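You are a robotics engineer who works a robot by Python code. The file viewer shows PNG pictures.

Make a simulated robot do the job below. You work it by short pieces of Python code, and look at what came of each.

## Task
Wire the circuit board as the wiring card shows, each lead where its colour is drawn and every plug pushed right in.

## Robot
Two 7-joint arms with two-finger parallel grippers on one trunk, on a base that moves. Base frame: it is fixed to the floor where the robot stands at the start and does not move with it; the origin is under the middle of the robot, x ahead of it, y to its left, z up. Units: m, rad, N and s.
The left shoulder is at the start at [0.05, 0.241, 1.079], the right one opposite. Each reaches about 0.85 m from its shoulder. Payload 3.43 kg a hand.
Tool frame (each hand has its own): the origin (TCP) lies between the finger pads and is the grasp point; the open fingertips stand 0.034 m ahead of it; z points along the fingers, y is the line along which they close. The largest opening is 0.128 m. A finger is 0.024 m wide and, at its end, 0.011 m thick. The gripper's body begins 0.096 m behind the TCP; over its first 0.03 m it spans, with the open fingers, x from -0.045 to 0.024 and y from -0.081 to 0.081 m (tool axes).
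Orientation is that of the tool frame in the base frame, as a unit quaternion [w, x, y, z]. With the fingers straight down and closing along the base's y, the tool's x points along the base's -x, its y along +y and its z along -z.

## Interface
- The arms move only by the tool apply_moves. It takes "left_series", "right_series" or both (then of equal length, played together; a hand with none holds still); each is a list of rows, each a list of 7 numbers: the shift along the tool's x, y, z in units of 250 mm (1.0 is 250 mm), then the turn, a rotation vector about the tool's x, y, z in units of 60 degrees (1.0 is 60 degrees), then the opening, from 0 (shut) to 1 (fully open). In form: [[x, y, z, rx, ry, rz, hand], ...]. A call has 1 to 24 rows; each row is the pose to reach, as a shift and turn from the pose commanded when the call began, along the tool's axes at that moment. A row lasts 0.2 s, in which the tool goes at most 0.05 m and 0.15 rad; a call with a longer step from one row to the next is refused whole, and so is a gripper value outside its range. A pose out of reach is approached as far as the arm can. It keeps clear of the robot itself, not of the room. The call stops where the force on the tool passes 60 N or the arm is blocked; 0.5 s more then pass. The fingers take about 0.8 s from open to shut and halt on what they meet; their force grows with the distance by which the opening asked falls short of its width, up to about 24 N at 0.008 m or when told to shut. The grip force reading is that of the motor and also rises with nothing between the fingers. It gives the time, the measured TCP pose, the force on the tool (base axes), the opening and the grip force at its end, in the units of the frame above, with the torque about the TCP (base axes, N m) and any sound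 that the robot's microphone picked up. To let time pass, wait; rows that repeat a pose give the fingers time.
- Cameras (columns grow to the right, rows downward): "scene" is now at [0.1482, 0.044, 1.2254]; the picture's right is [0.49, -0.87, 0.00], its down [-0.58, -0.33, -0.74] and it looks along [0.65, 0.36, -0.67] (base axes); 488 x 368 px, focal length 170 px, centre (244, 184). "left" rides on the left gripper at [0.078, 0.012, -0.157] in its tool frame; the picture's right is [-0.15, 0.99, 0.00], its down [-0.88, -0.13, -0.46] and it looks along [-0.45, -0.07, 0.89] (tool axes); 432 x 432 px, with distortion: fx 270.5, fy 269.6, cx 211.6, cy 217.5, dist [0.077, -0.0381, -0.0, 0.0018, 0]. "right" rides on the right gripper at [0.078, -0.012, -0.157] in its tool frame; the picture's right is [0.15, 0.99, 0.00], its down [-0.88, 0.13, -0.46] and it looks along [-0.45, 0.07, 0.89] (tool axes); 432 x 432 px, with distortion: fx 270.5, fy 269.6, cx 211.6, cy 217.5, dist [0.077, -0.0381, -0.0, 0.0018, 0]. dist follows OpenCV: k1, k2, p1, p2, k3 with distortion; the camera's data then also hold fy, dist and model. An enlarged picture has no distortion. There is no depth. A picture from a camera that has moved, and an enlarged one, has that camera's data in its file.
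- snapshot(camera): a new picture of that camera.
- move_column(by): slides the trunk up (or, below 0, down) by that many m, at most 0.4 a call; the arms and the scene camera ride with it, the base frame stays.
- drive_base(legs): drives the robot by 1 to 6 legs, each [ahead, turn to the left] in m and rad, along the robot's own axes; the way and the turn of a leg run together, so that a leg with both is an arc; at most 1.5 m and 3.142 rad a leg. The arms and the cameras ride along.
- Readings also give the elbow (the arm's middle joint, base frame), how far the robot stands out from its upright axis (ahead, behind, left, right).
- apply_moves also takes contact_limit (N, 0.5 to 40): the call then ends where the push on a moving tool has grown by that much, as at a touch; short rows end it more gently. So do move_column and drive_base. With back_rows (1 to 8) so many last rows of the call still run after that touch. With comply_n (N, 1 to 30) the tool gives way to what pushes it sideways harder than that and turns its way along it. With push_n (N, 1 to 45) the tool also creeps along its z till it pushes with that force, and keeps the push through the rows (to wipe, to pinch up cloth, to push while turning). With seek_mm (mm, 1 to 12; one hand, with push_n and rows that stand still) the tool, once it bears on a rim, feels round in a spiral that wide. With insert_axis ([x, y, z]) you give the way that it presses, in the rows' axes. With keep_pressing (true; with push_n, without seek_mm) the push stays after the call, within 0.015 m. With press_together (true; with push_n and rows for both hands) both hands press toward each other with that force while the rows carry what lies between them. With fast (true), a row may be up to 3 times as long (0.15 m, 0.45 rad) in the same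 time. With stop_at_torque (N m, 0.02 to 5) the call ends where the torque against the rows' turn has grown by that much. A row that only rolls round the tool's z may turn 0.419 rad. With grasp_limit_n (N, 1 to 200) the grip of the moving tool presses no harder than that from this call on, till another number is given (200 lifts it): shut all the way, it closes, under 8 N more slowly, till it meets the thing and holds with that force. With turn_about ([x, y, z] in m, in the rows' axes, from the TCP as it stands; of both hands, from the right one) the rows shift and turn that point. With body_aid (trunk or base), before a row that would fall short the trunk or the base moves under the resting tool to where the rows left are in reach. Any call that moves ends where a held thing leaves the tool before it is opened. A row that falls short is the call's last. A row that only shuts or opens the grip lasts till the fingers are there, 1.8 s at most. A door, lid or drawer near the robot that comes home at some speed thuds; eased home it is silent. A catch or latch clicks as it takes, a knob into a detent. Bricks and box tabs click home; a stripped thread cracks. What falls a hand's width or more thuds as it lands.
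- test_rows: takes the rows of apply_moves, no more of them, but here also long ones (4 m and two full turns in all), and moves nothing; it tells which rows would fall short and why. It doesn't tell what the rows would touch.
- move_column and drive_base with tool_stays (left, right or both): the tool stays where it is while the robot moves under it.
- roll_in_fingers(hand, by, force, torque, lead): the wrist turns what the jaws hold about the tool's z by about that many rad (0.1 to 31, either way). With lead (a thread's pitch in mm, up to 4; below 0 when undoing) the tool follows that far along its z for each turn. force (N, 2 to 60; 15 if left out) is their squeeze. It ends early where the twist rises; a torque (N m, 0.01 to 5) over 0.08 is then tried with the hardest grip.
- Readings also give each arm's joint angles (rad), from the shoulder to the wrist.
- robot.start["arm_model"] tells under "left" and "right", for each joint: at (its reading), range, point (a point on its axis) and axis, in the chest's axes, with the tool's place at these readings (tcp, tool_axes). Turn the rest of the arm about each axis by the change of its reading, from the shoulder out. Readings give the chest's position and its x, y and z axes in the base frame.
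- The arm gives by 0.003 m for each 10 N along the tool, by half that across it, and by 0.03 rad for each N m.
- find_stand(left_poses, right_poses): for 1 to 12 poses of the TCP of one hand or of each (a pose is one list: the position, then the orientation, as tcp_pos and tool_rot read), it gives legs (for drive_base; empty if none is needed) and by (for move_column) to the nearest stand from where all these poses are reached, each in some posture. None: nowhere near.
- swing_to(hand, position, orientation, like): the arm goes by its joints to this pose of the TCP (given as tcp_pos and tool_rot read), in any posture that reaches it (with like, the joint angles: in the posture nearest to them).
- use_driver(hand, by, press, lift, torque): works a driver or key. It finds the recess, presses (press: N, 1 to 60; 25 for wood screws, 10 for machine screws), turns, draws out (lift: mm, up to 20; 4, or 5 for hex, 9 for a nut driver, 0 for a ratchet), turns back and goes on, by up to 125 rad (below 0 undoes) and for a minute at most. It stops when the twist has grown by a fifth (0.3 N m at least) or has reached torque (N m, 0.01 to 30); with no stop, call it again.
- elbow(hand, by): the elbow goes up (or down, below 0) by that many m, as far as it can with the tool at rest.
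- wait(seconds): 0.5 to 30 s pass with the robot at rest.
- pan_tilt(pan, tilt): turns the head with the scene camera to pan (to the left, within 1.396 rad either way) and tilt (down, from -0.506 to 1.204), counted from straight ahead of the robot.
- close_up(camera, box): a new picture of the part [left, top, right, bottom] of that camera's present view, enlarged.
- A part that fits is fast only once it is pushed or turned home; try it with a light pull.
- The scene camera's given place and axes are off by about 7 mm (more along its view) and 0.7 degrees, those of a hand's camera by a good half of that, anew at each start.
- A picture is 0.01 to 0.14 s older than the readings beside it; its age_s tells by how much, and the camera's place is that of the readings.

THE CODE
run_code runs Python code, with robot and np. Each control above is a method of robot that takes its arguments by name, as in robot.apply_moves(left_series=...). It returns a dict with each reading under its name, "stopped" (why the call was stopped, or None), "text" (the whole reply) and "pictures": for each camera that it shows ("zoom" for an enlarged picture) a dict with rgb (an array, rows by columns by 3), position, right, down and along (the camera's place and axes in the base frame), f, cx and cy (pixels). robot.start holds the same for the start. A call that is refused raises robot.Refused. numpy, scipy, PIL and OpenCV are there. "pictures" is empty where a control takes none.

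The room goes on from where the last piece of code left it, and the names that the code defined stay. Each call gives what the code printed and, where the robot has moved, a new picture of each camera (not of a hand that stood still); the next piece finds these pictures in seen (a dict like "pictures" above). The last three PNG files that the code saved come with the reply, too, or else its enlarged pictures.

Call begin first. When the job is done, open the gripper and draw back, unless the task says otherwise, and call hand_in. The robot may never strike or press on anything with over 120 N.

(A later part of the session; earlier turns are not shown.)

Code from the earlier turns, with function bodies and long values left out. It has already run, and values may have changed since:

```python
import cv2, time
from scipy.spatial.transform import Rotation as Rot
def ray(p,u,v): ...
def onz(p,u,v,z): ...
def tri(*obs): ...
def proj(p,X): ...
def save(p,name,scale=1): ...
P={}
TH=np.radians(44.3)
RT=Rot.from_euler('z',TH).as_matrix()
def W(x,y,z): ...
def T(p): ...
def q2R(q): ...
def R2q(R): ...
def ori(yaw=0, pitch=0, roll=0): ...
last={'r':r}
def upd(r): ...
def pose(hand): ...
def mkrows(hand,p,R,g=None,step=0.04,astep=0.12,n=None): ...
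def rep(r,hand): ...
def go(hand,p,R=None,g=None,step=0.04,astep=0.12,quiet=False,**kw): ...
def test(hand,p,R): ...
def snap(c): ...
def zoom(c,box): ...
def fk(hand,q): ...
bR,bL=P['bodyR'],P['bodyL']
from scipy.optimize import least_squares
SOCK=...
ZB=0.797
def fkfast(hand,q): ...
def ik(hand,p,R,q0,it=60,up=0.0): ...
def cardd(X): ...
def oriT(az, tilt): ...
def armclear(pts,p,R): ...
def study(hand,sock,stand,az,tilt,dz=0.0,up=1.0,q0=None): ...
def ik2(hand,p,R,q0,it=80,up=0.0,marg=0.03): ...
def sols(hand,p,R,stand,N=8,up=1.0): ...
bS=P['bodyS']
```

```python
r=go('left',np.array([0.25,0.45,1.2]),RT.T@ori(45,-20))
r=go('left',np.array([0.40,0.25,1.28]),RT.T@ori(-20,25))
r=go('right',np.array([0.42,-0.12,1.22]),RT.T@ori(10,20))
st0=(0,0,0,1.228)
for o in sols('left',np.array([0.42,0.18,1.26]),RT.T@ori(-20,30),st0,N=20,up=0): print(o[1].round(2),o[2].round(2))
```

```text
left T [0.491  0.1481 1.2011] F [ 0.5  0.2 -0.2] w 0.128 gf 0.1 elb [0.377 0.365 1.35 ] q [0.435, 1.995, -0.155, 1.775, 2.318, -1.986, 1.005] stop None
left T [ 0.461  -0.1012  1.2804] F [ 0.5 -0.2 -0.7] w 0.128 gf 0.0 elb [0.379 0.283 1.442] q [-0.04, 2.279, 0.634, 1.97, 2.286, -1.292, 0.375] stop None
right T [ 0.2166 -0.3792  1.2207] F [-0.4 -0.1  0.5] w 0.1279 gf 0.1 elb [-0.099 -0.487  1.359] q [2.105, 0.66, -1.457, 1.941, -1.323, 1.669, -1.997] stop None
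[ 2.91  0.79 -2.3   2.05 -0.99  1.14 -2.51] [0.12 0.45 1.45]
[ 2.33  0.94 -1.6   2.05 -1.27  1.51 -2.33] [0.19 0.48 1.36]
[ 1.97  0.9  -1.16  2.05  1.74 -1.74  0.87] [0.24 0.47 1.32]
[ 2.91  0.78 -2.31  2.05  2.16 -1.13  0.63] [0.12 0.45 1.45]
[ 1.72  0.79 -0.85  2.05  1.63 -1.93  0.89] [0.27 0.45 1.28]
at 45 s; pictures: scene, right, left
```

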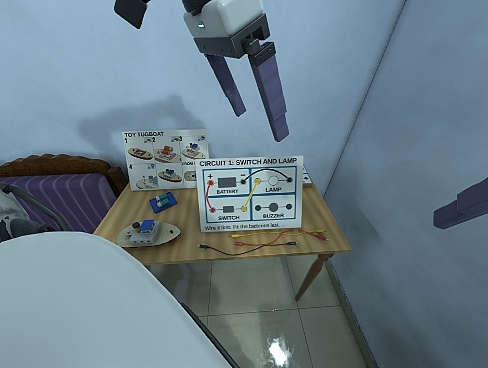

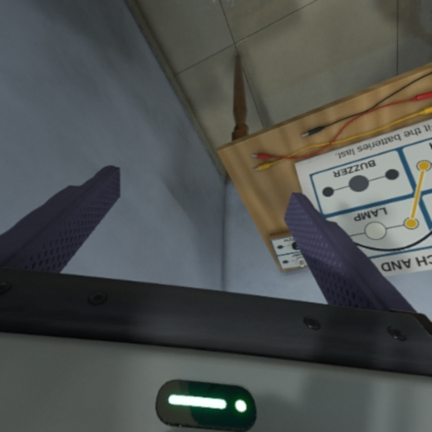

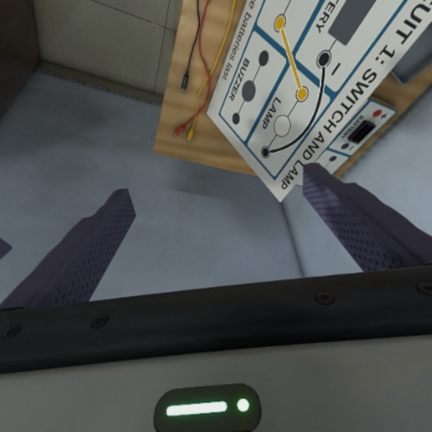

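```python
print('fan top',T(tri((P[(-1.2,0.6)],392/1.5,127/1.5),(P[(-1.39,0.3)],235,208))[0]))
def swing(hand,p,R,like):
    r=upd(robot.swing_to(hand=hand,position=[float(x) for x in p],orientation=R2q(R),like=[float(x) for x in like]));rep(r,hand);return r
r=go('right',np.array([0.42,-0.02,1.24]),RT.T@ori(20,25)) if False else None
pL=np.array([0.42,0.42,1.27]);RL=RT.T@ori(10,35)
oo=sols('left',pL,RL,st0,N=20,up=0)
for o in oo: print(o[1].round(2),o[2].round(2))
pR=np.array([0.40,0.05,1.25]);RR=RT.T@ori(35,35)
for o in sols('right',pR,RR,st0,N=20,up=0): print('R',o[1].round(2),o[2].round(2))
r=go('left',pL,RL)
```

```text
fan top [-0.2125 -0.5179  1.2083]
[ 1.6   1.33 -0.72  1.98 -1.66  1.94 -2.44] [0.14 0.54 1.25]
[ 1.91  1.38 -1.08  1.98 -1.61  1.86 -2.43] [0.12 0.54 1.26]
[ 1.54  1.31 -0.65  1.98  1.46 -1.97  0.7 ] [0.14 0.54 1.24]
[-0.73  1.74  1.51  1.98  1.59 -1.77  0.71] [0.1  0.54 1.28]
[ 0.2   1.92  0.4   1.98  1.77 -1.47  0.68] [0.04 0.53 1.34]
[ 2.91 -0.37  2.19  1.98  0.96  0.99  2.06] [0.13 0.15 1.51]
R [ 2.77  0.23 -2.05  1.91 -0.9   0.81 -2.34] [ 0.17 -0.3   1.51]
R [ 2.51  0.32 -1.79  1.91  1.95 -1.04  0.97] [ 0.23 -0.32  1.47]
R [ 1.9   0.26 -1.15  1.91 -1.64  1.64 -2.07] [ 0.34 -0.3   1.33]
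R [ 1.62  0.09 -0.86  1.91 -1.89  1.97 -2.14] [ 0.36 -0.25  1.26]
R [ 1.62  0.08 -0.85  1.91  1.25 -1.98  1.  ] [ 0.36 -0.25  1.26]
left T [0.5954 0.0085 1.2701] F [ 0.4 -0.4  0.2] w 0.128 gf 0.1 elb [0.385 0.351 1.364] q [0.293, 2.014, 0.243, 1.983, 1.836, -1.368, 0.653] stop None
at 47 s; pictures: scene, left
```

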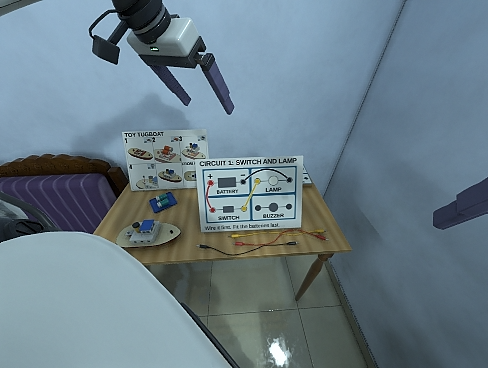

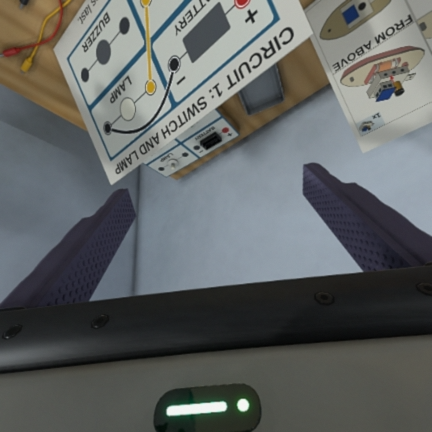

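```python
swing('left',pL,RL,[2.0,1.38,-1.15,1.98,1.53,-1.83,0.71])
r=go('right',pR,RR)
try:
    swing('right',pR,RR,[2.2,0.32,-1.5,1.91,1.7,-1.35,1.05])
except robot.Refused as e: print(e)
print(last['r']['stands out'],last['r']['chest position'])
```

```text
left T [0.5933 0.008  1.2698] F [-0.3 -0.5  0.3] w 0.128 gf 0.0 elb [0.464 0.307 1.264] q [1.878, 1.389, -1.052, 1.986, 1.532, -1.852, 0.712] stop None
right T [ 0.3234 -0.2428  1.2487] F [ 0.5  0.4 -0.8] w 0.1279 gf 0.1 elb [-0.004 -0.44   1.385] q [2.108, 0.319, -1.372, 1.908, -1.503, 1.428, -2.066] stop None
right T [ 0.3212 -0.2437  1.2498] F [ 0.1 -0.5  0.6] w 0.1279 gf 0.0 elb [-0.014 -0.439  1.404] q [2.182, 0.339, -1.445, 1.908, 1.698, -1.354, 1.065] stop None
[0.466, 0.28, 0.607, 0.38] [-0.0001, 0.0002, 1.2294]
at 57 s; pictures: scene, right
```

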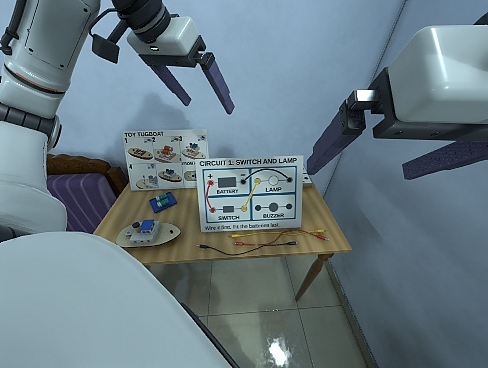

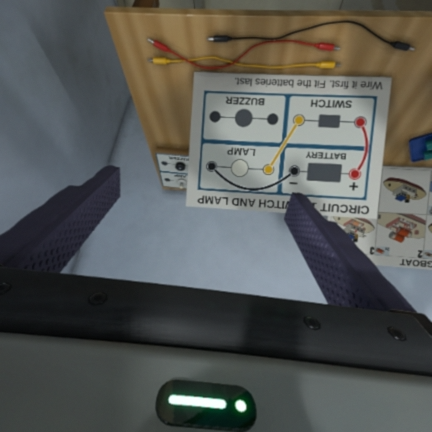

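```python
r=upd(robot.elbow(hand='right',by=-0.07));rep(r,'right');print(r['right_elbow'])
def base():
    x,y,h=last['r']['robot x, y, heading'];p=T([x,y,0]);return round(p[0],4),round(p[1],4),round(np.degrees(h-TH),2),last['r']['chest position'][2]
def drive(legs,**kw):
    r=upd(robot.drive_base(legs=[[float(a),float(b)] for a,b in legs],**kw));print('base',base(),r['stopped'],[l for l in r['text'].split('\n') if 'sound' in l or 'bump' in l]);return r
upd(robot.pan_tilt(pan=0.3,tilt=0.75))
drive([[0,-0.09],[0.18,0]])
rep(last['r'],'right')
```

```text
right T [ 0.3211 -0.2435  1.2502] F [-0.6  0.5 -0.5] w 0.1279 gf 0.1 elb [ 0.03  -0.45   1.335] q [1.89, 0.258, -1.141, 1.906, 1.494, -1.653, 1.07] stop None
[0.3361, -0.3012, 1.3347]
base (np.float64(0.0575), np.float64(-0.0698), np.float64(-49.23), 1.2287) stopped in leg 2: the robot was blocked (the scanner: something stands in the base's way); the commanded pose is now the measured one []
right T [ 0.3558 -0.3405  1.2495] F [-0.5  0.1  0.7] w 0.1279 gf 0.0 elb [ 0.049 -0.52   1.332] q [1.892, 0.258, -1.143, 1.908, 1.494, -1.651, 1.07] stop stopped in leg 2: the robot was blocked (the scanner: something stands in the base's way); the commanded pose is now the measured one
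at 65 s; pictures: scene, right, left
```

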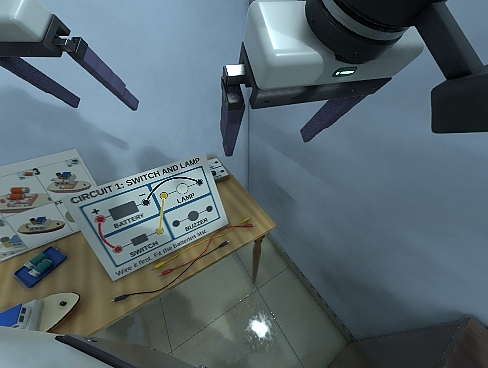

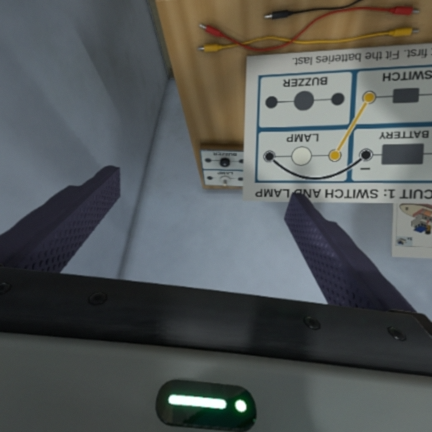

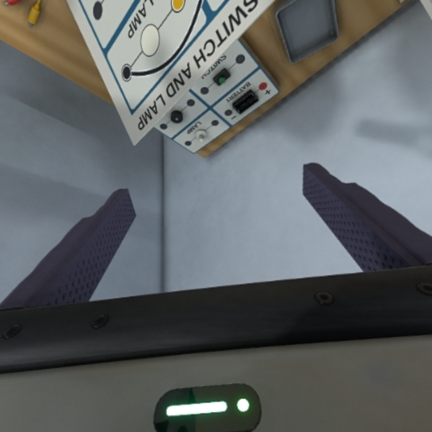

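```python
print(last['r']['text'][:600])
drive([[0,np.radians(24)],[0.12,0]])
rep(last['r'],'right');rep(last['r'],'left')
```

```text
time: 64.9
left_tcp_pos: [0.5457, 0.3728, 1.2708]
left_tool_rot: [0.298, -0.04, 0.954, 0.013]
left_ft_force: [0.6, 0.3, -0.1]
left_moment: [-0.03, 0.01, -0.01]
left_width: 0.128
left_grasp_force: 0.0
left_joint angles: [1.925, 1.382, -1.098, 1.979, 1.534, -1.855, 0.71]
left_elbow: [0.2529, 0.5218, 1.2627]
right_tcp_pos: [0.4924, 0.0048, 1.2495]
right_tool_rot: [0.29, -0.245, 0.922, 0.077]
right_ft_force: [-0.4, -0.3, 0.7]
right_moment: [0.0, 0.01, 0.0]
right_width: 0.1279
right_grasp_force: 0.0
right_joint angles: [1.892, 0.258, -1.143, 1.908, 1.494, -1.651, 1.07]
right_elbow: [0.3985, -0.3378
base (np.float64(0.1674), np.float64(-0.1192), np.float64(-25.56), 1.2288) None []
right T [ 0.5482 -0.2462  1.2506] F [ 0.8 -0.2 -0.6] w 0.1279 gf 0.0 elb [ 0.341 -0.539  1.332] q [1.89, 0.258, -1.143, 1.906, 1.494, -1.651, 1.07] stop None
left T [0.7263 0.0794 1.2692] F [ 0.3  0.7 -0.1] w 0.128 gf 0.0 elb [0.506 0.317 1.266] q [1.925, 1.382, -1.096, 1.979, 1.534, -1.855, 0.71] stop None
at 68 s; pictures: scene, right, left
```

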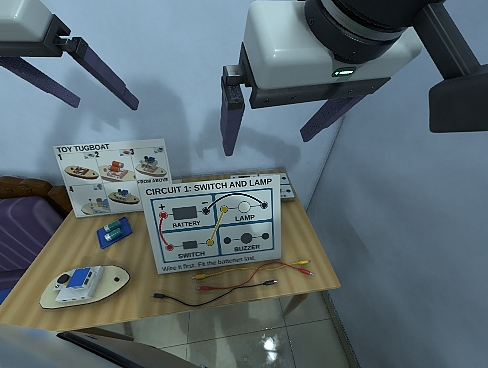

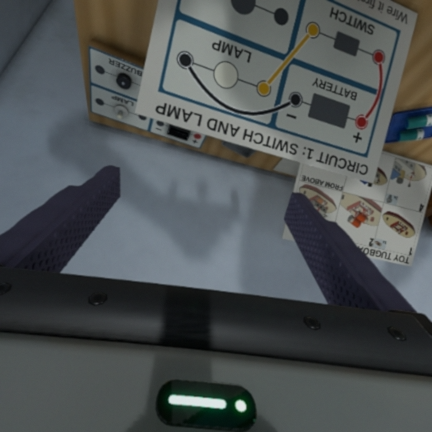

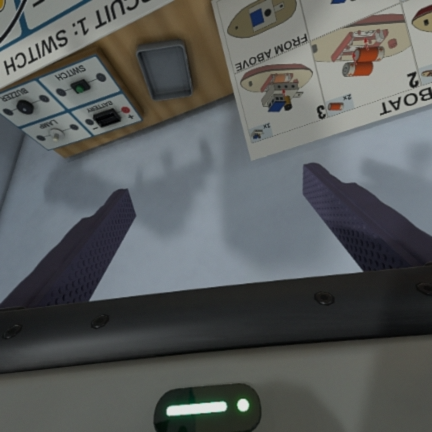

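```python
drive([[0,np.radians(-33)],[0.065,0]])
b=base()
drive([[0,np.radians(-5-b[2])]])
drive([[0.07,0]])
```

```text
base (np.float64(0.1999), np.float64(-0.1755), np.float64(-58.57), 1.2283) None []
base (np.float64(0.1996), np.float64(-0.1746), np.float64(-5.68), 1.2284) None []
base (np.float64(0.2727), np.float64(-0.1789), np.float64(-5.74), 1.2279) None []
at 75 s; pictures: scene, right, left
```

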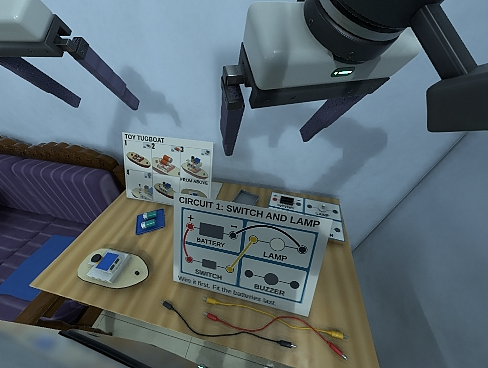

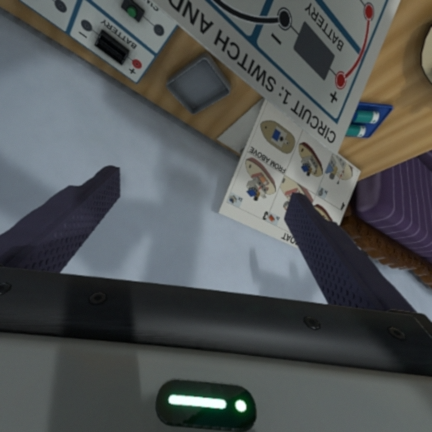

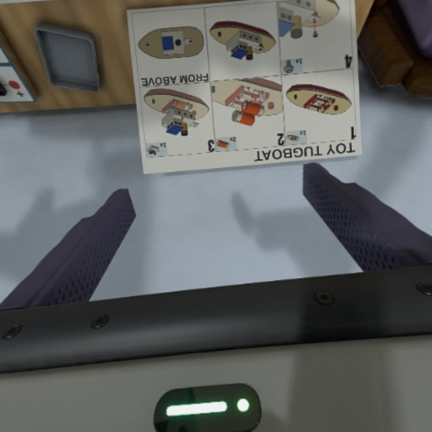

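```python
def chest():
    r=last['r'];return T(r['chest position']),RT.T@np.array(r['chest axes']).T
def armpts(hand,q=None):
    c,Rc=chest();p,R,pts,_=fkfast(hand,last['r'][hand+'_joint angles'] if q is None else q)
    return Rc@p+c,Rc@R,pts@Rc.T+c
def clr(hand,q=None):
    p,R,pts=armpts(hand,q);a,g=armclear(pts,p,R)
    f=cardd(p+np.array([[x,y,z] for x in(-0.012,0.012) for y in(-0.075,0,0.075) for z in(0.034,-0.03)])@R.T).min()
    return 'card arm %.3f body %.3f fing %.3f wall %.3f'%(a,g,f,min(pts[3][1],pts[5][1])+0.76-0.06)
def stand():
    c,Rc=chest();return c[0],c[1],np.degrees(np.arctan2(Rc[1,0],Rc[0,0])),c[2]
def rep(r,hand):
    print(hand,'T',T(r[hand+'_tcp_pos']),'F',T(r[hand+'_ft_force']).round(1),'w',r[hand+'_width'],'gf',r[hand+'_grasp_force'],'q',np.round(r[hand+'_joint angles'],2),'|',clr(hand),'| stop',r['stopped'])
print(stand(),clr('left'),clr('right'))
test('left',W(0.58,0.08,1.15),ori(-10,-10))
test('left',W(0.52,0.12,1.1),ori(30,-30))
test('right',W(0.55,-0.42,1.12),ori(0,-25))
```

```text
(np.float64(0.26853297474749044), np.float64(-0.1814291637892422), np.float64(-5.5802383517773), np.float64(1.2279)) card arm 0.331 body 0.292 fing 0.200 wall 0.884 card arm 0.309 body 0.273 fing 0.173 wall 0.185
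every row is in reach
every row is in reach
every row is in reach
at 75 s; pictures: scene
```

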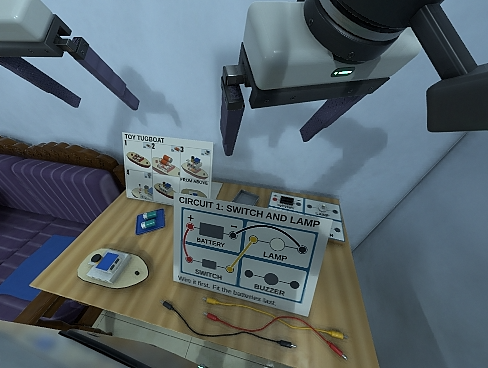

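```python
go('left',W(0.60,0.14,1.2),ori(15,0))
go('left',W(0.52,0.12,1.1),ori(30,-30))
P['gap']=snap('left');save(P['gap'],'a.png',2.5)
```

```text
left T [0.599  0.1379 1.1989] F [-0.2  0.1 -0.6] w 0.128 gf 0.2 q [ 2.53  1.34 -1.86  2.09  2.1  -2.01  1.19] | card arm 0.339 body 0.255 fing 0.141 wall 0.839 | stop None
left T [0.5214 0.1233 1.1007] F [0.6 0.2 0. ] w 0.128 gf 0.0 q [ 2.29  1.57 -2.01  2.17  2.27 -1.93  1.41] | card arm 0.238 body 0.129 fing 0.139 wall 0.883 | stop None
at 78 s; pictures: scene, left, a.png
```

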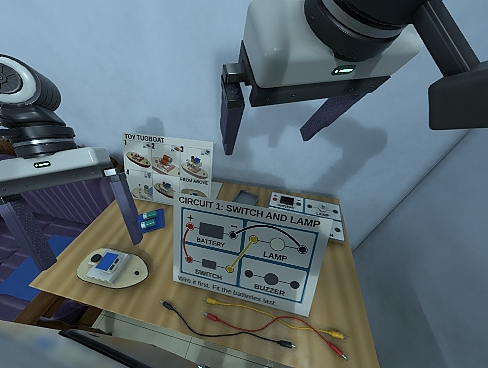

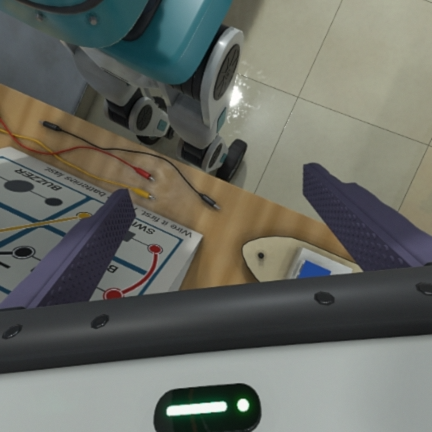

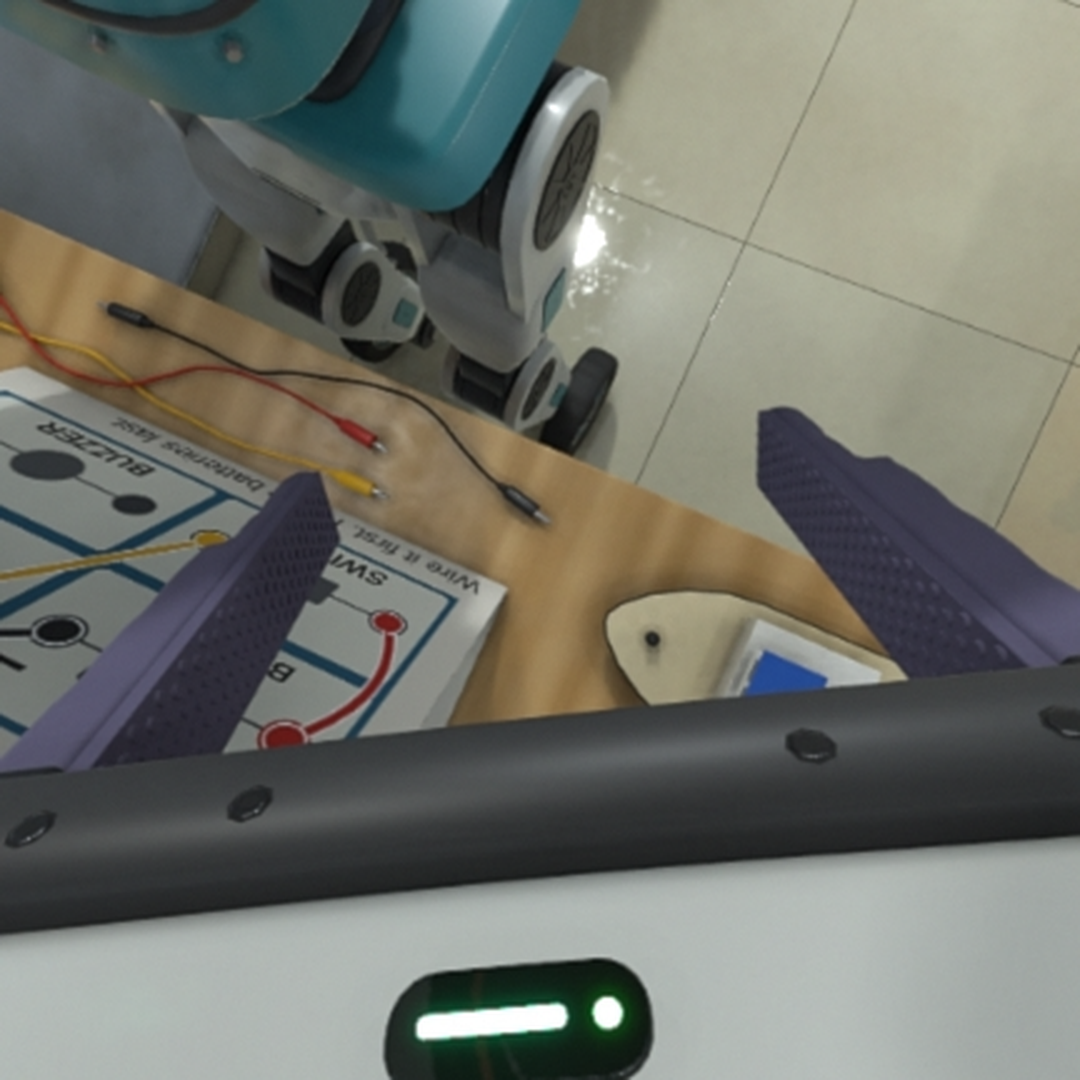

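```python
g=P['gap'];print('edge',T(onz(g,0,208/2.5,0.77)),T(onz(g,795/2.5,553/2.5,0.77)))
print('hipbox',T(onz(g,330/2.5,215/2.5,0.78)),T(onz(g,240/2.5,170/2.5,0.78)))
drive([[0,np.radians(5.7)]])
drive([[0.035,0]])
print(stand(),clr('left'),clr('right'))
```

```text
edge [ 0.4356 -0.3973  0.77  ] [0.4472 0.2735 0.77  ]
hipbox [ 0.3458 -0.1429  0.78  ] [ 0.3399 -0.2216  0.78  ]
base (np.float64(0.2689), np.float64(-0.1839), np.float64(0.16), 1.2273) None []
base (np.float64(0.3013), np.float64(-0.1806), np.float64(0.28), 1.227) None []
(np.float64(0.3044530461783401), np.float64(-0.1811317274050283), np.float64(0.10850752120514724), np.float64(1.227)) card arm 0.251 body 0.129 fing 0.130 wall 0.916 card arm 0.269 body 0.269 fing 0.173 wall 0.217
at 80 s; pictures: scene, right, left
```

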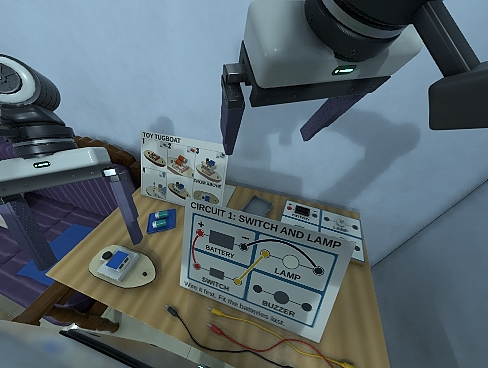

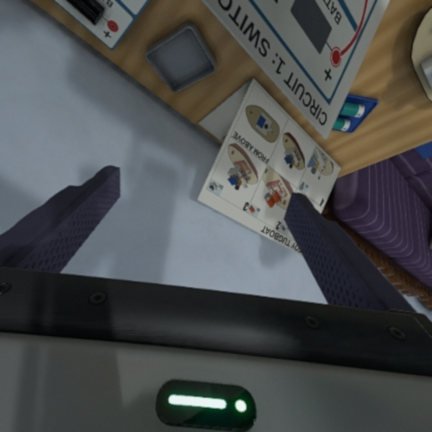

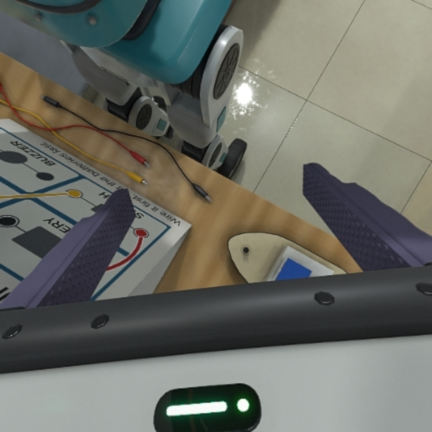

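```python
def solA(hand,p,R,st,up=1.0,q0=None,marg=0.06):
    X,Y,hd,zc=st;Rc=Rot.from_euler('z',hd,degrees=True).as_matrix();c=np.array([X,Y,zc]);best=None
    for qq in ([q0] if q0 is not None else [[1.3,0.1,-1.6,1.0,2.0,-0.9,0.0],[1.0,0.1,-1.2,1.0,1.7,-1.1,0.5]]):
        q,e,pts=ik2(hand,Rc.T@(p-c),Rc.T@R,qq,it=45,up=up,marg=marg)
        if e<0.001 and q[5]<0:
            pts=pts@Rc.T+c;cl=armclear(pts,p,R)
            if best is None or cl[0]>best[0][0]:best=(cl,q,pts)
    return best
st=(0.31,-0.18,0,1.227)
for hand,sg in(('left',-1),('right',1)):
    for sn in SOCK:
        res=[]
        for tilt in(20,28,36):
            for az in(0,20,40,60,80,100):
                R=oriT(sg*az,tilt);p=np.array([*SOCK[sn],ZB+0.02])-0.024*R[:,2]
                o=solA(hand,p,R,st)
                if o: res.append((o[0][0],tilt,az,o[0][1],o[1]))
        s_=''
        for tilt in(20,28,36):
            rr_=sorted([a for a in res if a[1]==tilt],key=lambda a:-a[0])
            s_+=' | t%d '%tilt+' '.join('az%d %.3f(e%.1f)'%(a[2],a[0],a[4][3]) for a in rr_[:2])
        print(hand,sn,s_)
```

```text
left plus  | t20 az40 0.071(e0.8) az60 0.068(e0.6) | t28 az60 0.067(e0.8) az40 0.061(e1.0) | t36 az60 0.052(e1.0) az40 0.043(e1.2)
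left minus  | t20  | t28 az40 0.043(e0.7) az60 0.040(e0.5) | t36 az60 0.040(e0.7) az40 0.030(e0.9)
left swL  | t20 az100 0.076(e0.9) az80 0.068(e1.1) | t28 az100 0.066(e0.9) az80 0.058(e1.2) | t36 az100 0.048(e0.9) az80 0.040(e1.2)
left swR  | t20 az80 0.057(e0.9) az100 0.055(e0.6) | t28 az100 0.050(e0.7) az80 0.050(e1.0) | t36 az80 0.036(e1.1) az100 0.036(e0.7)
left lampL  | t20  | t28  | t36 az60 0.021(e0.5) az40 0.019(e0.7)
left lampR  | t20  | t28  | t36 
right plus  | t20 az40 0.076(e0.9) az60 0.075(e0.7) | t28 az60 0.074(e0.9) az40 0.063(e1.1) | t36 az60 0.067(e1.0) az80 0.064(e0.6)
right minus  | t20 az80 0.109(e0.7) az60 0.108(e1.0) | t28 az80 0.119(e0.7) az60 0.111(e1.1) | t36 az80 0.127(e0.7) az60 0.117(e1.1)
right swL  | t20 az100 0.077(e1.0) az80 0.069(e1.2) | t28 az100 0.073(e1.0) az80 0.060(e1.2) | t36 az100 0.073(e0.9) az80 0.056(e1.3)
right swR  | t20 az100 0.103(e1.2) az80 0.086(e1.3) | t28 az100 0.115(e1.1) az80 0.096(e1.3) | t36 az100 0.129(e1.0) az80 0.111(e1.3)
right lampL  | t20 az80 0.133(e0.7) az60 0.129(e1.0) | t28 az80 0.144(e0.7) az60 0.137(e1.1) | t36 az80 0.154(e0.7) az60 0.147(e1.1)
right lampR  | t20 az60 0.188(e1.0) az80 0.188(e0.7) | t28 az60 0.203(e1.0) az80 0.200(e0.7) | t36 az60 0.218(e1.0) az80 0.202(e0.5)
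at 80 s; pictures: none, as the robot has not moved
```

```python
from scipy.spatial.transform import Slerp
def clrv(hand):
    p,R,pts=armpts(hand);a,g=armclear(pts,p,R)
    w=last['r'][hand+'_width']/2+0.012
    f=cardd(p+np.array([[x,y,z] for x in(-0.012,0.012) for y in(-w,0,w) for z in(0.034,-0.03)])@R.T).min()
    return a,g,f,min(pts[3][1],pts[5][1])+0.76-0.06
def ggo(hand,p,R=None,g=None,seg=0.05,aseg=0.25,minarm=0.025,**kw):
    p0,R0=pose(hand);R=R0 if R is None else R;p=np.array(p,float)
    n=max(1,int(np.ceil(max(np.linalg.norm(p-p0)/seg,np.linalg.norm(Rot.from_matrix(R0.T@R).as_rotvec())/aseg))))
    sl=Slerp([0,1],Rot.from_matrix([R0,R]))
    for k in range(1,n+1):
        pk=p0+(p-p0)*k/n
        r=go(hand,pk,sl(k/n).as_matrix(),g,step=0.025,astep=0.1,quiet=True,**kw)
        a,b,f,w=clrv(hand)
        if r['stopped'] or a<minarm or b<0.015 or f<0.015 or w<0.03 or np.linalg.norm(pose(hand)[0]-pk)>0.01:
            print('GUARD at',k,n);rep(r,hand);return False
    rep(r,hand);return True
go('left',W(0.60,0.16,1.22),ori(0,10))
ok=ggo('right',W(0.85,-0.36,1.2),ori(40,30))
if ok: ok=ggo('right',W(0.88,-0.38,1.0),ori(45,25))
upd(robot.pan_tilt(pan=-0.1,tilt=0.6))
```

```text
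left T [0.5979 0.1601 1.222 ] F [-0.5 -0.5  0.5] w 0.128 gf 0.1 q [ 2.5   1.37 -1.67  2.17  2.08 -2.    0.9 ] | card arm 0.337 body 0.292 fing 0.170 wall 0.858 | stop None
right T [ 0.8499 -0.3592  1.2013] F [0.2 0.1 0. ] w 0.1279 gf 0.0 q [ 1.64  0.78 -1.1   1.66  1.56 -1.58  0.19] | card arm 0.303 body 0.228 fing 0.163 wall 0.071 | stop None
right T [ 0.8813 -0.3778  1.0012] F [ 0.4 -0.1  0. ] w 0.1279 gf 0.1 q [ 1.3   0.81 -1.22  1.58  1.4  -1.28 -0.06] | card arm 0.185 body 0.075 fing 0.114 wall 0.066 | stop None
at 93 s; pictures: scene, right, left
```

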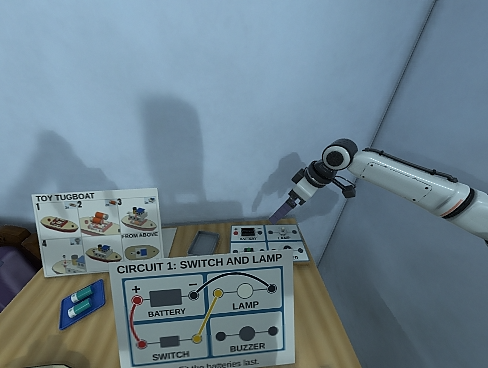

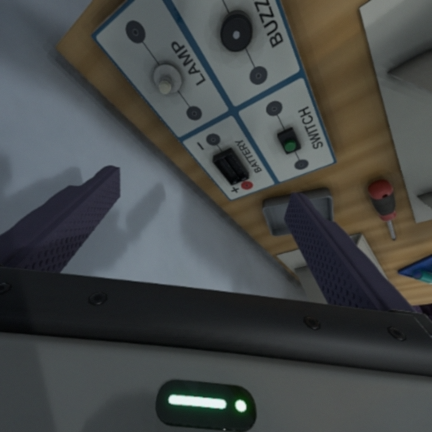

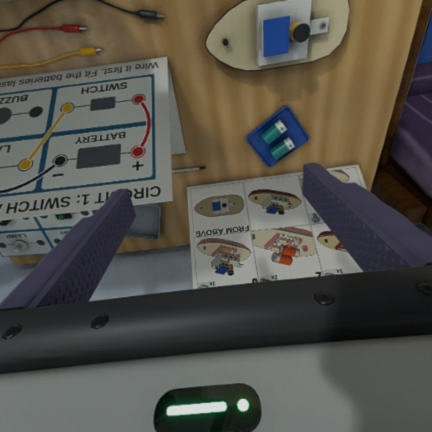

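```python
p=snap('right');ims=[]
def zoomat(cam,p,X,half):
    u,v=proj(p,X);H,Wd=p['rgb'].shape[:2]
    u=np.clip(u,half,Wd-half);v=np.clip(v,half,H-half)
    return zoom(cam,[u-half,v-half,u+half,v+half])
for sn in SOCK:
    z=zoomat('right',p,W(*SOCK[sn],ZB),36);ims.append(z['rgb'])
print({k:v for k,v in z.items() if k!='rgb'},{k:v for k,v in p.items() if k!='rgb'})
save(np.vstack([np.hstack(ims[:3]),np.hstack(ims[3:])]),'a.png')
```

```text
{'position': array([0.9043, 0.2063, 1.1105]), 'right': array([-0.9907, -0.1188, -0.0659]), 'down': array([-0.1249,  0.6066,  0.7851]), 'along': array([-0.0533,  0.7861, -0.6158]), 'f': 1656.0, 'cx': 561.6, 'cy': 1253.3, 'age_s': 0.075} {'position': array([0.9043, 0.2063, 1.1105]), 'right': array([-0.9907, -0.1188, -0.0659]), 'down': array([-0.1249,  0.6066,  0.7851]), 'along': array([-0.0533,  0.7861, -0.6158]), 'f': 270.5, 'cx': 211.6, 'cy': 217.5, 'fy': 269.6, 'dist': array([ 0.077 , -0.0381, -0.    ,  0.0018,  0.    ]), 'model': 'radial', 'age_s': 0.075}
at 93 s; pictures: a.png
```

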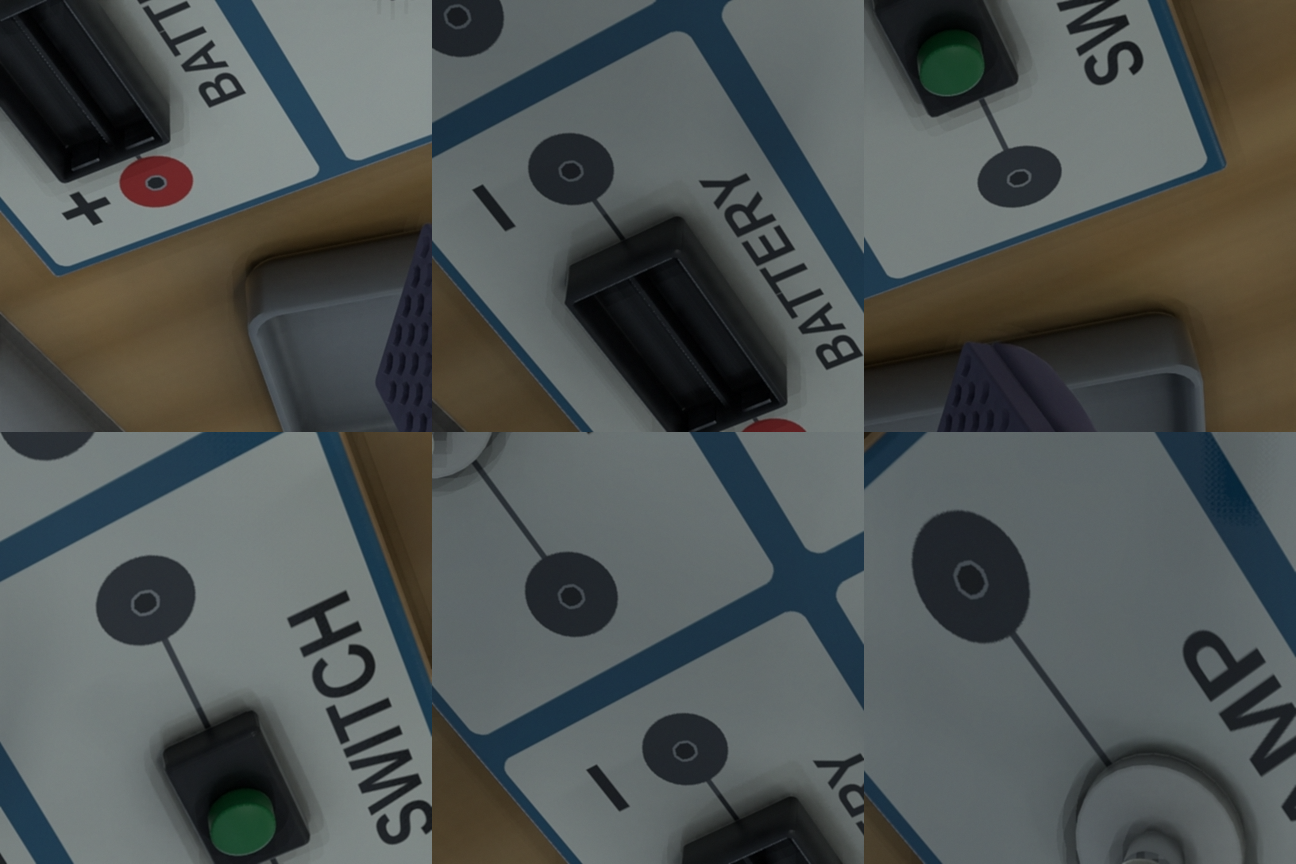

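```python
SX={k:W(v[0],v[1],ZB) for k,v in SOCK.items()}
def finddisc(z,X,red=False,show=None):
    im=z['rgb'].astype(float);g=im[...,1];g=cv2.GaussianBlur(g,(0,0),1.0)
    u,v=proj(z,X);dist=np.linalg.norm(X-z['position']);rad=0.011*z['f']/((X-z['position'])@z['along'])
    hi=np.percentile(g,80);m=(g<0.68*hi).astype(np.uint8)
    k=int(rad*0.35)|1
    m=cv2.morphologyEx(m,cv2.MORPH_CLOSE,cv2.getStructuringElement(cv2.MORPH_ELLIPSE,(7,7)))
    m=cv2.morphologyEx(m,cv2.MORPH_OPEN,cv2.getStructuringElement(cv2.MORPH_ELLIPSE,(k,k)))
    best=None
    for c in cv2.findContours(m,cv2.RETR_EXTERNAL,cv2.CHAIN_APPROX_NONE)[0]:
        if len(c)<30: continue
        (x,y),(a,b),an=cv2.fitEllipse(c);A=cv2.contourArea(c)
        if not(1.5*rad<max(a,b)<3.0*rad) or abs(A/(np.pi*a*b/4)-1)>0.025: continue
        cc=c[:,0]
        if cc.min()<2 or cc[:,0].max()>im.shape[1]-3 or cc[:,1].max()>im.shape[0]-3: continue
        t=np.radians(an);d=(cc-[x,y])@np.array([[np.cos(t),-np.sin(t)],[np.sin(t),np.cos(t)]]);res=np.hypot(d[:,0]/(a/2),d[:,1]/(b/2))
        if res.std()>0.03: continue
        e=np.hypot(x-u,y-v)
        if e<2.0*rad and(best is None or e<best[0]):best=(e,x+0.5,y+0.5)
    return None if best is None else best[1:]
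OBS=[]
def observe(cam,names=None,tag=0):
    p=snap(cam);got=[]
    for sn in names or SX:
        u,v=proj(p,SX[sn]);H,Wd=p['rgb'].shape[:2]
        if not(12<u<Wd-12 and 12<v<(280 if cam!='scene' else H-10)): continue
        z=zoomat(cam,p,SX[sn],36 if cam!='scene' else 30);d=finddisc(z,SX[sn])
        if d: OBS.append(dict(cam=cam,n=sn,tag=tag,o=np.array(z['position']),Rc=np.array([z['right'],z['down'],z['along']]).T,xy=np.array([(d[0]-z['cx'])/z['f'],(d[1]-z['cy'])/z['f']])));got.append(sn)
    print(cam,got)
observe('right')
for pos,o in[((0.90,-0.34,0.96),ori(70,25)),((0.88,-0.30,1.0),ori(90,15)),((0.90,-0.33,1.08),ori(20,10)),((0.92,-0.36,1.1),ori(-10,15)),((0.88,-0.33,1.15),ori(50,5))]:
    if not ggo('right',W(*pos),o): break
    observe('right')
```

```text
right ['minus', 'swL', 'swR', 'lampL']
right T [ 0.8994 -0.3391  0.9606] F [ 0.3 -1.   0.8] w 0.1279 gf 0.1 q [ 1.26  0.62 -1.22  1.28  1.54 -1.3  -0.65] | card arm 0.165 body 0.091 fing 0.134 wall 0.112 | stop None
right ['minus', 'swL', 'swR', 'lampL']
right T [ 0.8794 -0.3001  1.0007] F [-0.6  0.3 -0.3] w 0.1279 gf 0.1 q [ 1.42  0.45 -1.3   1.18  1.56 -1.54 -0.86] | card arm 0.165 body 0.094 fing 0.105 wall 0.162 | stop None
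right ['plus', 'minus', 'swL', 'swR', 'lampL']
right T [ 0.9    -0.331   1.0811] F [-0.4  0.3  0.4] w 0.1279 gf 0.0 q [ 1.57  0.44 -1.3   1.23  1.41 -1.68  0.42] | card arm 0.213 body 0.178 fing 0.169 wall 0.164 | stop None
right ['plus', 'minus', 'swL', 'swR', 'lampL', 'lampR']
right T [ 0.9201 -0.3611  1.0985] F [-0.7 -0.3  0.4] w 0.1279 gf 0.0 q [ 1.62  0.46 -1.32  1.24  1.3  -1.68  0.92] | card arm 0.226 body 0.209 fing 0.219 wall 0.158 | stop None
right ['plus', 'minus', 'swL', 'swR', 'lampL', 'lampR']
right T [ 0.8791 -0.3317  1.1507] F [ 1.3  0.2 -0.2] w 0.1279 gf 0.1 q [ 1.7   0.38 -1.26  1.11  1.54 -1.86 -0.13] | card arm 0.249 body 0.216 fing 0.137 wall 0.180 | stop None
right ['plus', 'minus', 'swL', 'swR', 'lampL', 'lampR']
at 110 s; pictures: scene, right, 176_zoom.png, 177_zoom.png, 178_zoom.png
```

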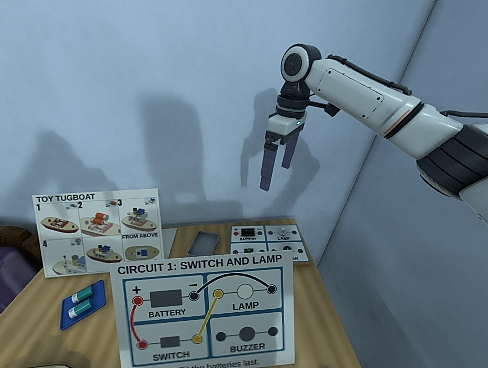

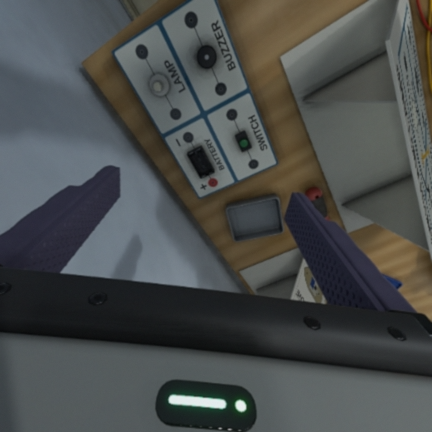

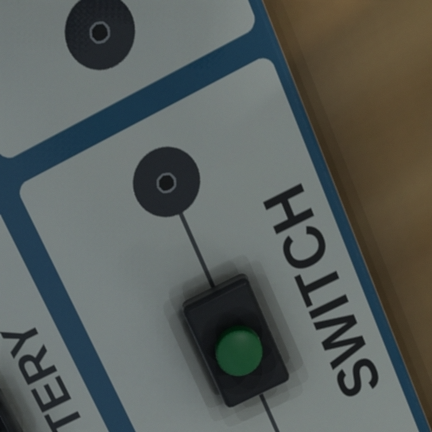

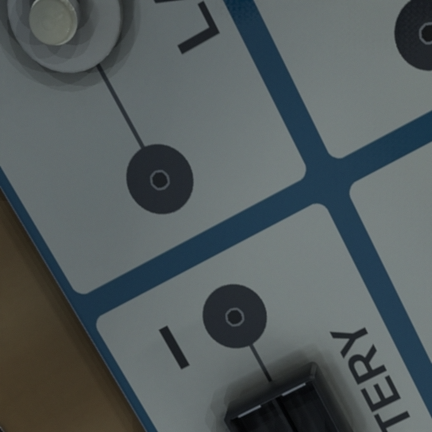

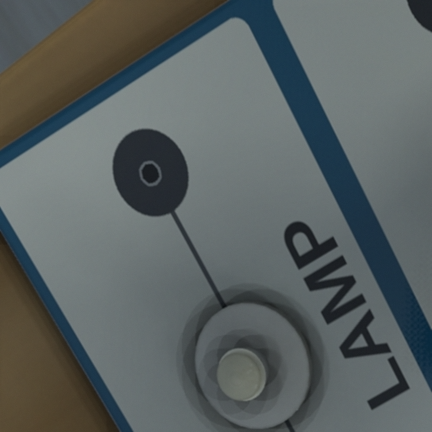

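```python
ggo('right',W(0.80,-0.46,1.22),ori(15,25))
observe('scene',['plus','minus','lampL','lampR','swL','swR'])
ggo('left',W(0.80,0.02,1.22),ori(-30,25))
for pos,o in[((0.88,-0.10,1.15),ori(-40,15)),((0.90,-0.12,1.1),ori(0,15)),((0.88,-0.15,1.08),ori(-80,15)),((0.90,-0.17,1.0),ori(-50,25))]:
    if not ggo('left',W(*pos),o): break
    observe('left')
```

```text
GUARD at 4 4
right T [ 0.8008 -0.46    1.2214] F [ 0.  -0.3  0.2] w 0.1279 gf 0.0 q [ 1.71  0.99 -1.07  1.81  1.55 -1.78  0.56] | card arm 0.336 body 0.258 fing 0.176 wall 0.029 | stop None
scene []
left T [0.7999 0.0187 1.2193] F [-0.6 -0.1  0.5] w 0.128 gf 0.1 q [ 2.2   0.89 -1.73  1.79  1.87 -1.4   0.39] | card arm 0.317 body 0.252 fing 0.156 wall 0.771 | stop None
left T [ 0.8784 -0.0987  1.1498] F [ 0.8 -0.8  1. ] w 0.128 gf 0.0 q [ 1.97  0.38 -1.76  1.27  1.89 -1.39  0.18] | card arm 0.256 body 0.205 fing 0.147 wall 0.640 | stop None
left ['plus', 'minus', 'swL', 'swR', 'lampL']
left T [ 0.903  -0.1198  1.1009] F [ 0.2  0.6 -0.6] w 0.128 gf 0.0 q [ 1.96  0.2  -1.92  1.19  1.82 -1.33  0.93] | card arm 0.246 body 0.201 fing 0.198 wall 0.581 | stop None
left ['plus', 'minus', 'swL', 'swR', 'lampL']
left T [ 0.8793 -0.1505  1.0803] F [ 0.1 -0.6 -0.5] w 0.128 gf 0.0 q [ 1.78  0.25 -1.7   1.08  1.93 -1.38 -0.58] | card arm 0.203 body 0.142 fing 0.103 wall 0.612 | stop None
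left ['plus', 'minus', 'swL', 'swR', 'lampL', 'lampR']
left T [ 0.8993 -0.17    1.0011] F [ 0.1  0.4 -0.1] w 0.128 gf 0.1 q [ 1.69  0.32 -1.82  1.32  1.69 -0.96  0.11] | card arm 0.151 body 0.084 fing 0.126 wall 0.607 | stop None
left ['plus', 'minus', 'swL', 'swR', 'lampL']
at 133 s; pictures: scene, right, left, 236_zoom.png, 237_zoom.png, 238_zoom.png
```

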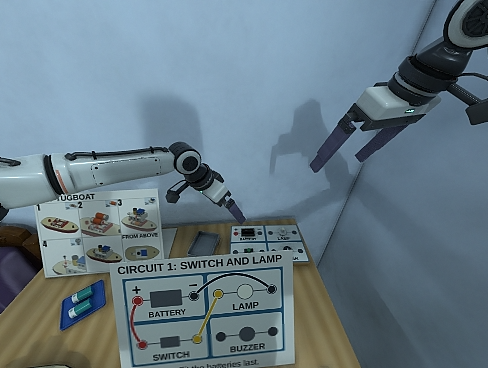

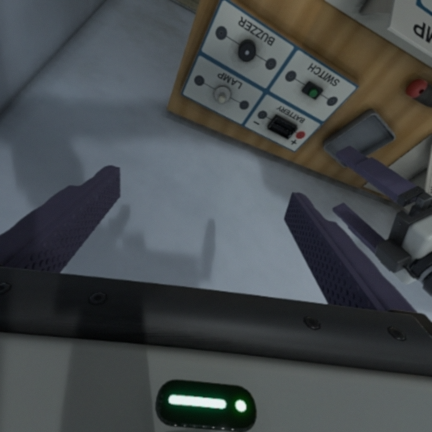

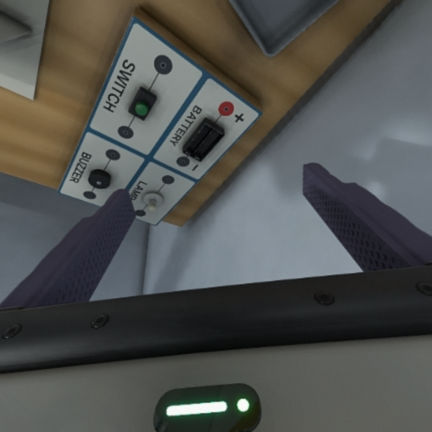

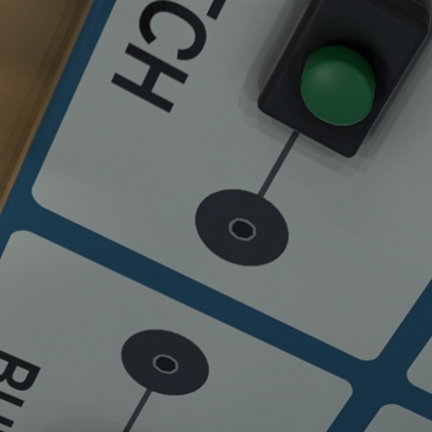

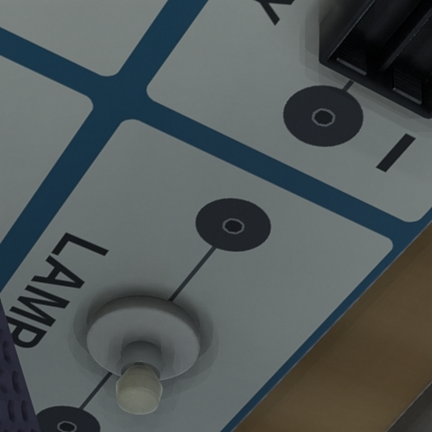

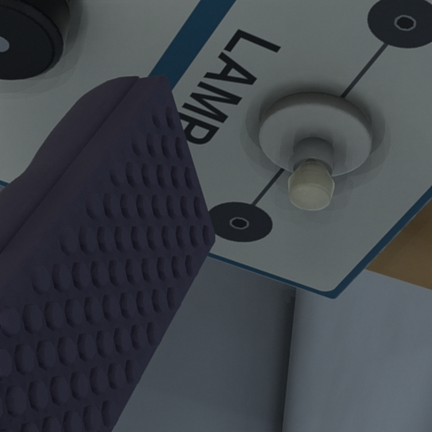

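```python
def ba(OBS,cams=('left','right'),verbose=True):
    names=sorted({o['n'] for o in OBS})
    def res(x,pr=True):
        C={c:x[6*i:6*i+6] for i,c in enumerate(cams)};Xs={n:x[6*len(cams)+3*i:][:3] for i,n in enumerate(names)};out=[]
        for o in OBS:
            c=C[o['cam']];Rc=o['Rc']@cv2.Rodrigues(c[3:].copy())[0];oo=o['o']+o['Rc']@c[:3]
            d=Rc.T@(Xs[o['n']]-oo);out+=list((d[:2]/d[2]-o['xy'])*d[2]/0.0005)
        if pr:
            for c in cams: out+=list(C[c][:3]/0.004)+list(C[c][3:]/0.007)
        return np.array(out)
    x0=np.r_[np.zeros(6*len(cams)),np.concatenate([SX[n] for n in names])]
    s_=least_squares(res,x0,loss='soft_l1')
    C={c:s_.x[6*i:6*i+6] for i,c in enumerate(cams)};Xs={n:s_.x[6*len(cams)+3*i:][:3] for i,n in enumerate(names)}
    if verbose:
        print('rms mm',np.sqrt((res(s_.x,False)**2).mean())*0.5,'max',np.abs(res(s_.x,False)).max()*0.5)
        sd=np.sqrt(np.diag(np.linalg.inv(s_.jac.T@s_.jac)))
        for i,c in enumerate(cams): print(c,C[c],sd[6*i:6*i+6])
        for i,n in enumerate(names): print(n,T(Xs[n]),sd[6*len(cams)+3*i:][:3])
    return C,Xs
CAL,Xs=ba(OBS)
```

```text
rms mm 0.48782128215491544 max 1.5185379434292319
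left [-0.0031  0.0022 -0.003  -0.0076 -0.0005 -0.0008] [0.001  0.0019 0.0012 0.0024 0.0018 0.0019]
right [ 0.0054  0.0008 -0.0068 -0.0053 -0.0007 -0.0054] [0.001  0.002  0.0012 0.0024 0.0019 0.0022]
lampL [ 0.9413 -0.354   0.7917] [0.0004 0.0003 0.0016]
lampR [ 0.9331 -0.4582  0.7915] [0.0006 0.0004 0.0019]
minus [ 0.945  -0.3078  0.7917] [0.0003 0.0003 0.0016]
plus [ 0.9532 -0.2037  0.7921] [0.0004 0.0004 0.0016]
swL [ 0.8631 -0.1965  0.7918] [0.0003 0.0004 0.0016]
swR [ 0.8548 -0.3007  0.7914] [0.0003 0.0003 0.0017]
at 133 s; pictures: none, as the robot has not moved
```

```python
SX.update(Xs);ZB=0.7917
def fix(p,cam):
    if p.get('fixed') or cam not in CAL: return p
    c=CAL[cam];Rc=np.array([p['right'],p['down'],p['along']]).T;R2=Rc@cv2.Rodrigues(c[3:].copy())[0]
    q=dict(p);q['position']=np.array(p['position'])+Rc@c[:3];q['right'],q['down'],q['along']=R2.T;q['fixed']=True;q['raw']=(np.array(p['position']),Rc)
    return q
def fsnap(c): return fix(snap(c),c)
def fzoom(c,p,X,half): return fix(zoomat(c,p,X,half),c)
ggo('right',W(0.80,-0.40,1.22),ori(10,25))
R=ori(-85,22);p=SX['swR']+[0,0,0.02]-0.024*R[:,2]
test('left',p,R)
ok=ggo('left',p+[0,0,0.12],R,g=0.15)
if ok: ok=ggo('left',p+[0,0,0.035],R,seg=0.025,minarm=0.04)
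print(T(last['r']['left_elbow']))
```

```text
right T [ 0.801  -0.3999  1.2216] F [-1.  -0.7  0.3] w 0.1279 gf 0.1 q [ 1.76  0.83 -1.13  1.83  1.52 -1.8   0.8 ] | card arm 0.324 body 0.253 fing 0.168 wall 0.061 | stop None
every row is in reach
left T [ 0.8541 -0.2916  0.9548] F [1.7 0.3 0.8] w 0.0193 gf 0.1 q [ 1.53 -0.04 -1.74  0.94  1.85 -1.09 -0.58] | card arm 0.110 body 0.047 fing 0.094 wall 0.497 | stop None
left T [ 0.8542 -0.2917  0.8674] F [ 0.4 -0.6  1.1] w 0.0193 gf 0.1 q [ 1.36 -0.1  -1.75  0.78  1.77 -1.   -0.67] | card arm 0.045 body 0.052 fing 0.135 wall 0.495 | stop None
[0.6524 0.0109 1.1648]
at 141 s; pictures: scene, right, left
```

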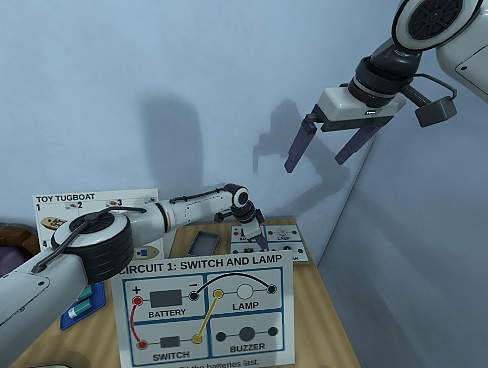

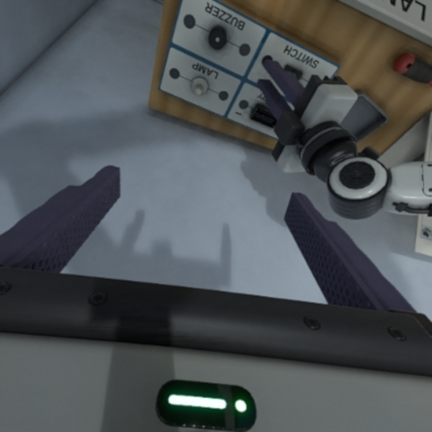

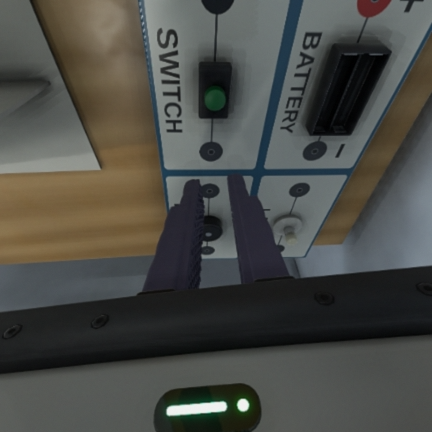

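```python
observe('left')
r=upd(robot.elbow(hand='left',by=0.05));rep(r,'left');print(T(r['left_elbow']))
test('right',W(0.74,-0.42,1.14),ori(85,50))
ggo('right',W(0.78,-0.36,1.17),ori(60,35))
```

```text
left ['minus', 'swR', 'lampL']
left T [ 0.855  -0.2918  0.8674] F [ 0.3  0.4 -0.3] w 0.0193 gf 0.0 q [ 1.56 -0.19 -2.26  0.78  2.39 -0.81 -0.8 ] | card arm 0.068 body 0.052 fing 0.136 wall 0.495 | stop None
[ 0.6528 -0.0122  1.2156]
every row is in reach
GUARD at 3 4
right T [ 0.7869 -0.3727  1.1838] F [-0.6 -0.1  0.9] w 0.1279 gf 0.2 q [ 1.53  0.99 -1.    1.92  1.68 -1.52  0.13] | card arm 0.310 body 0.215 fing 0.112 wall 0.029 | stop None
at 145 s; pictures: scene, right, 253_zoom.png, 254_zoom.png, 255_zoom.png
```

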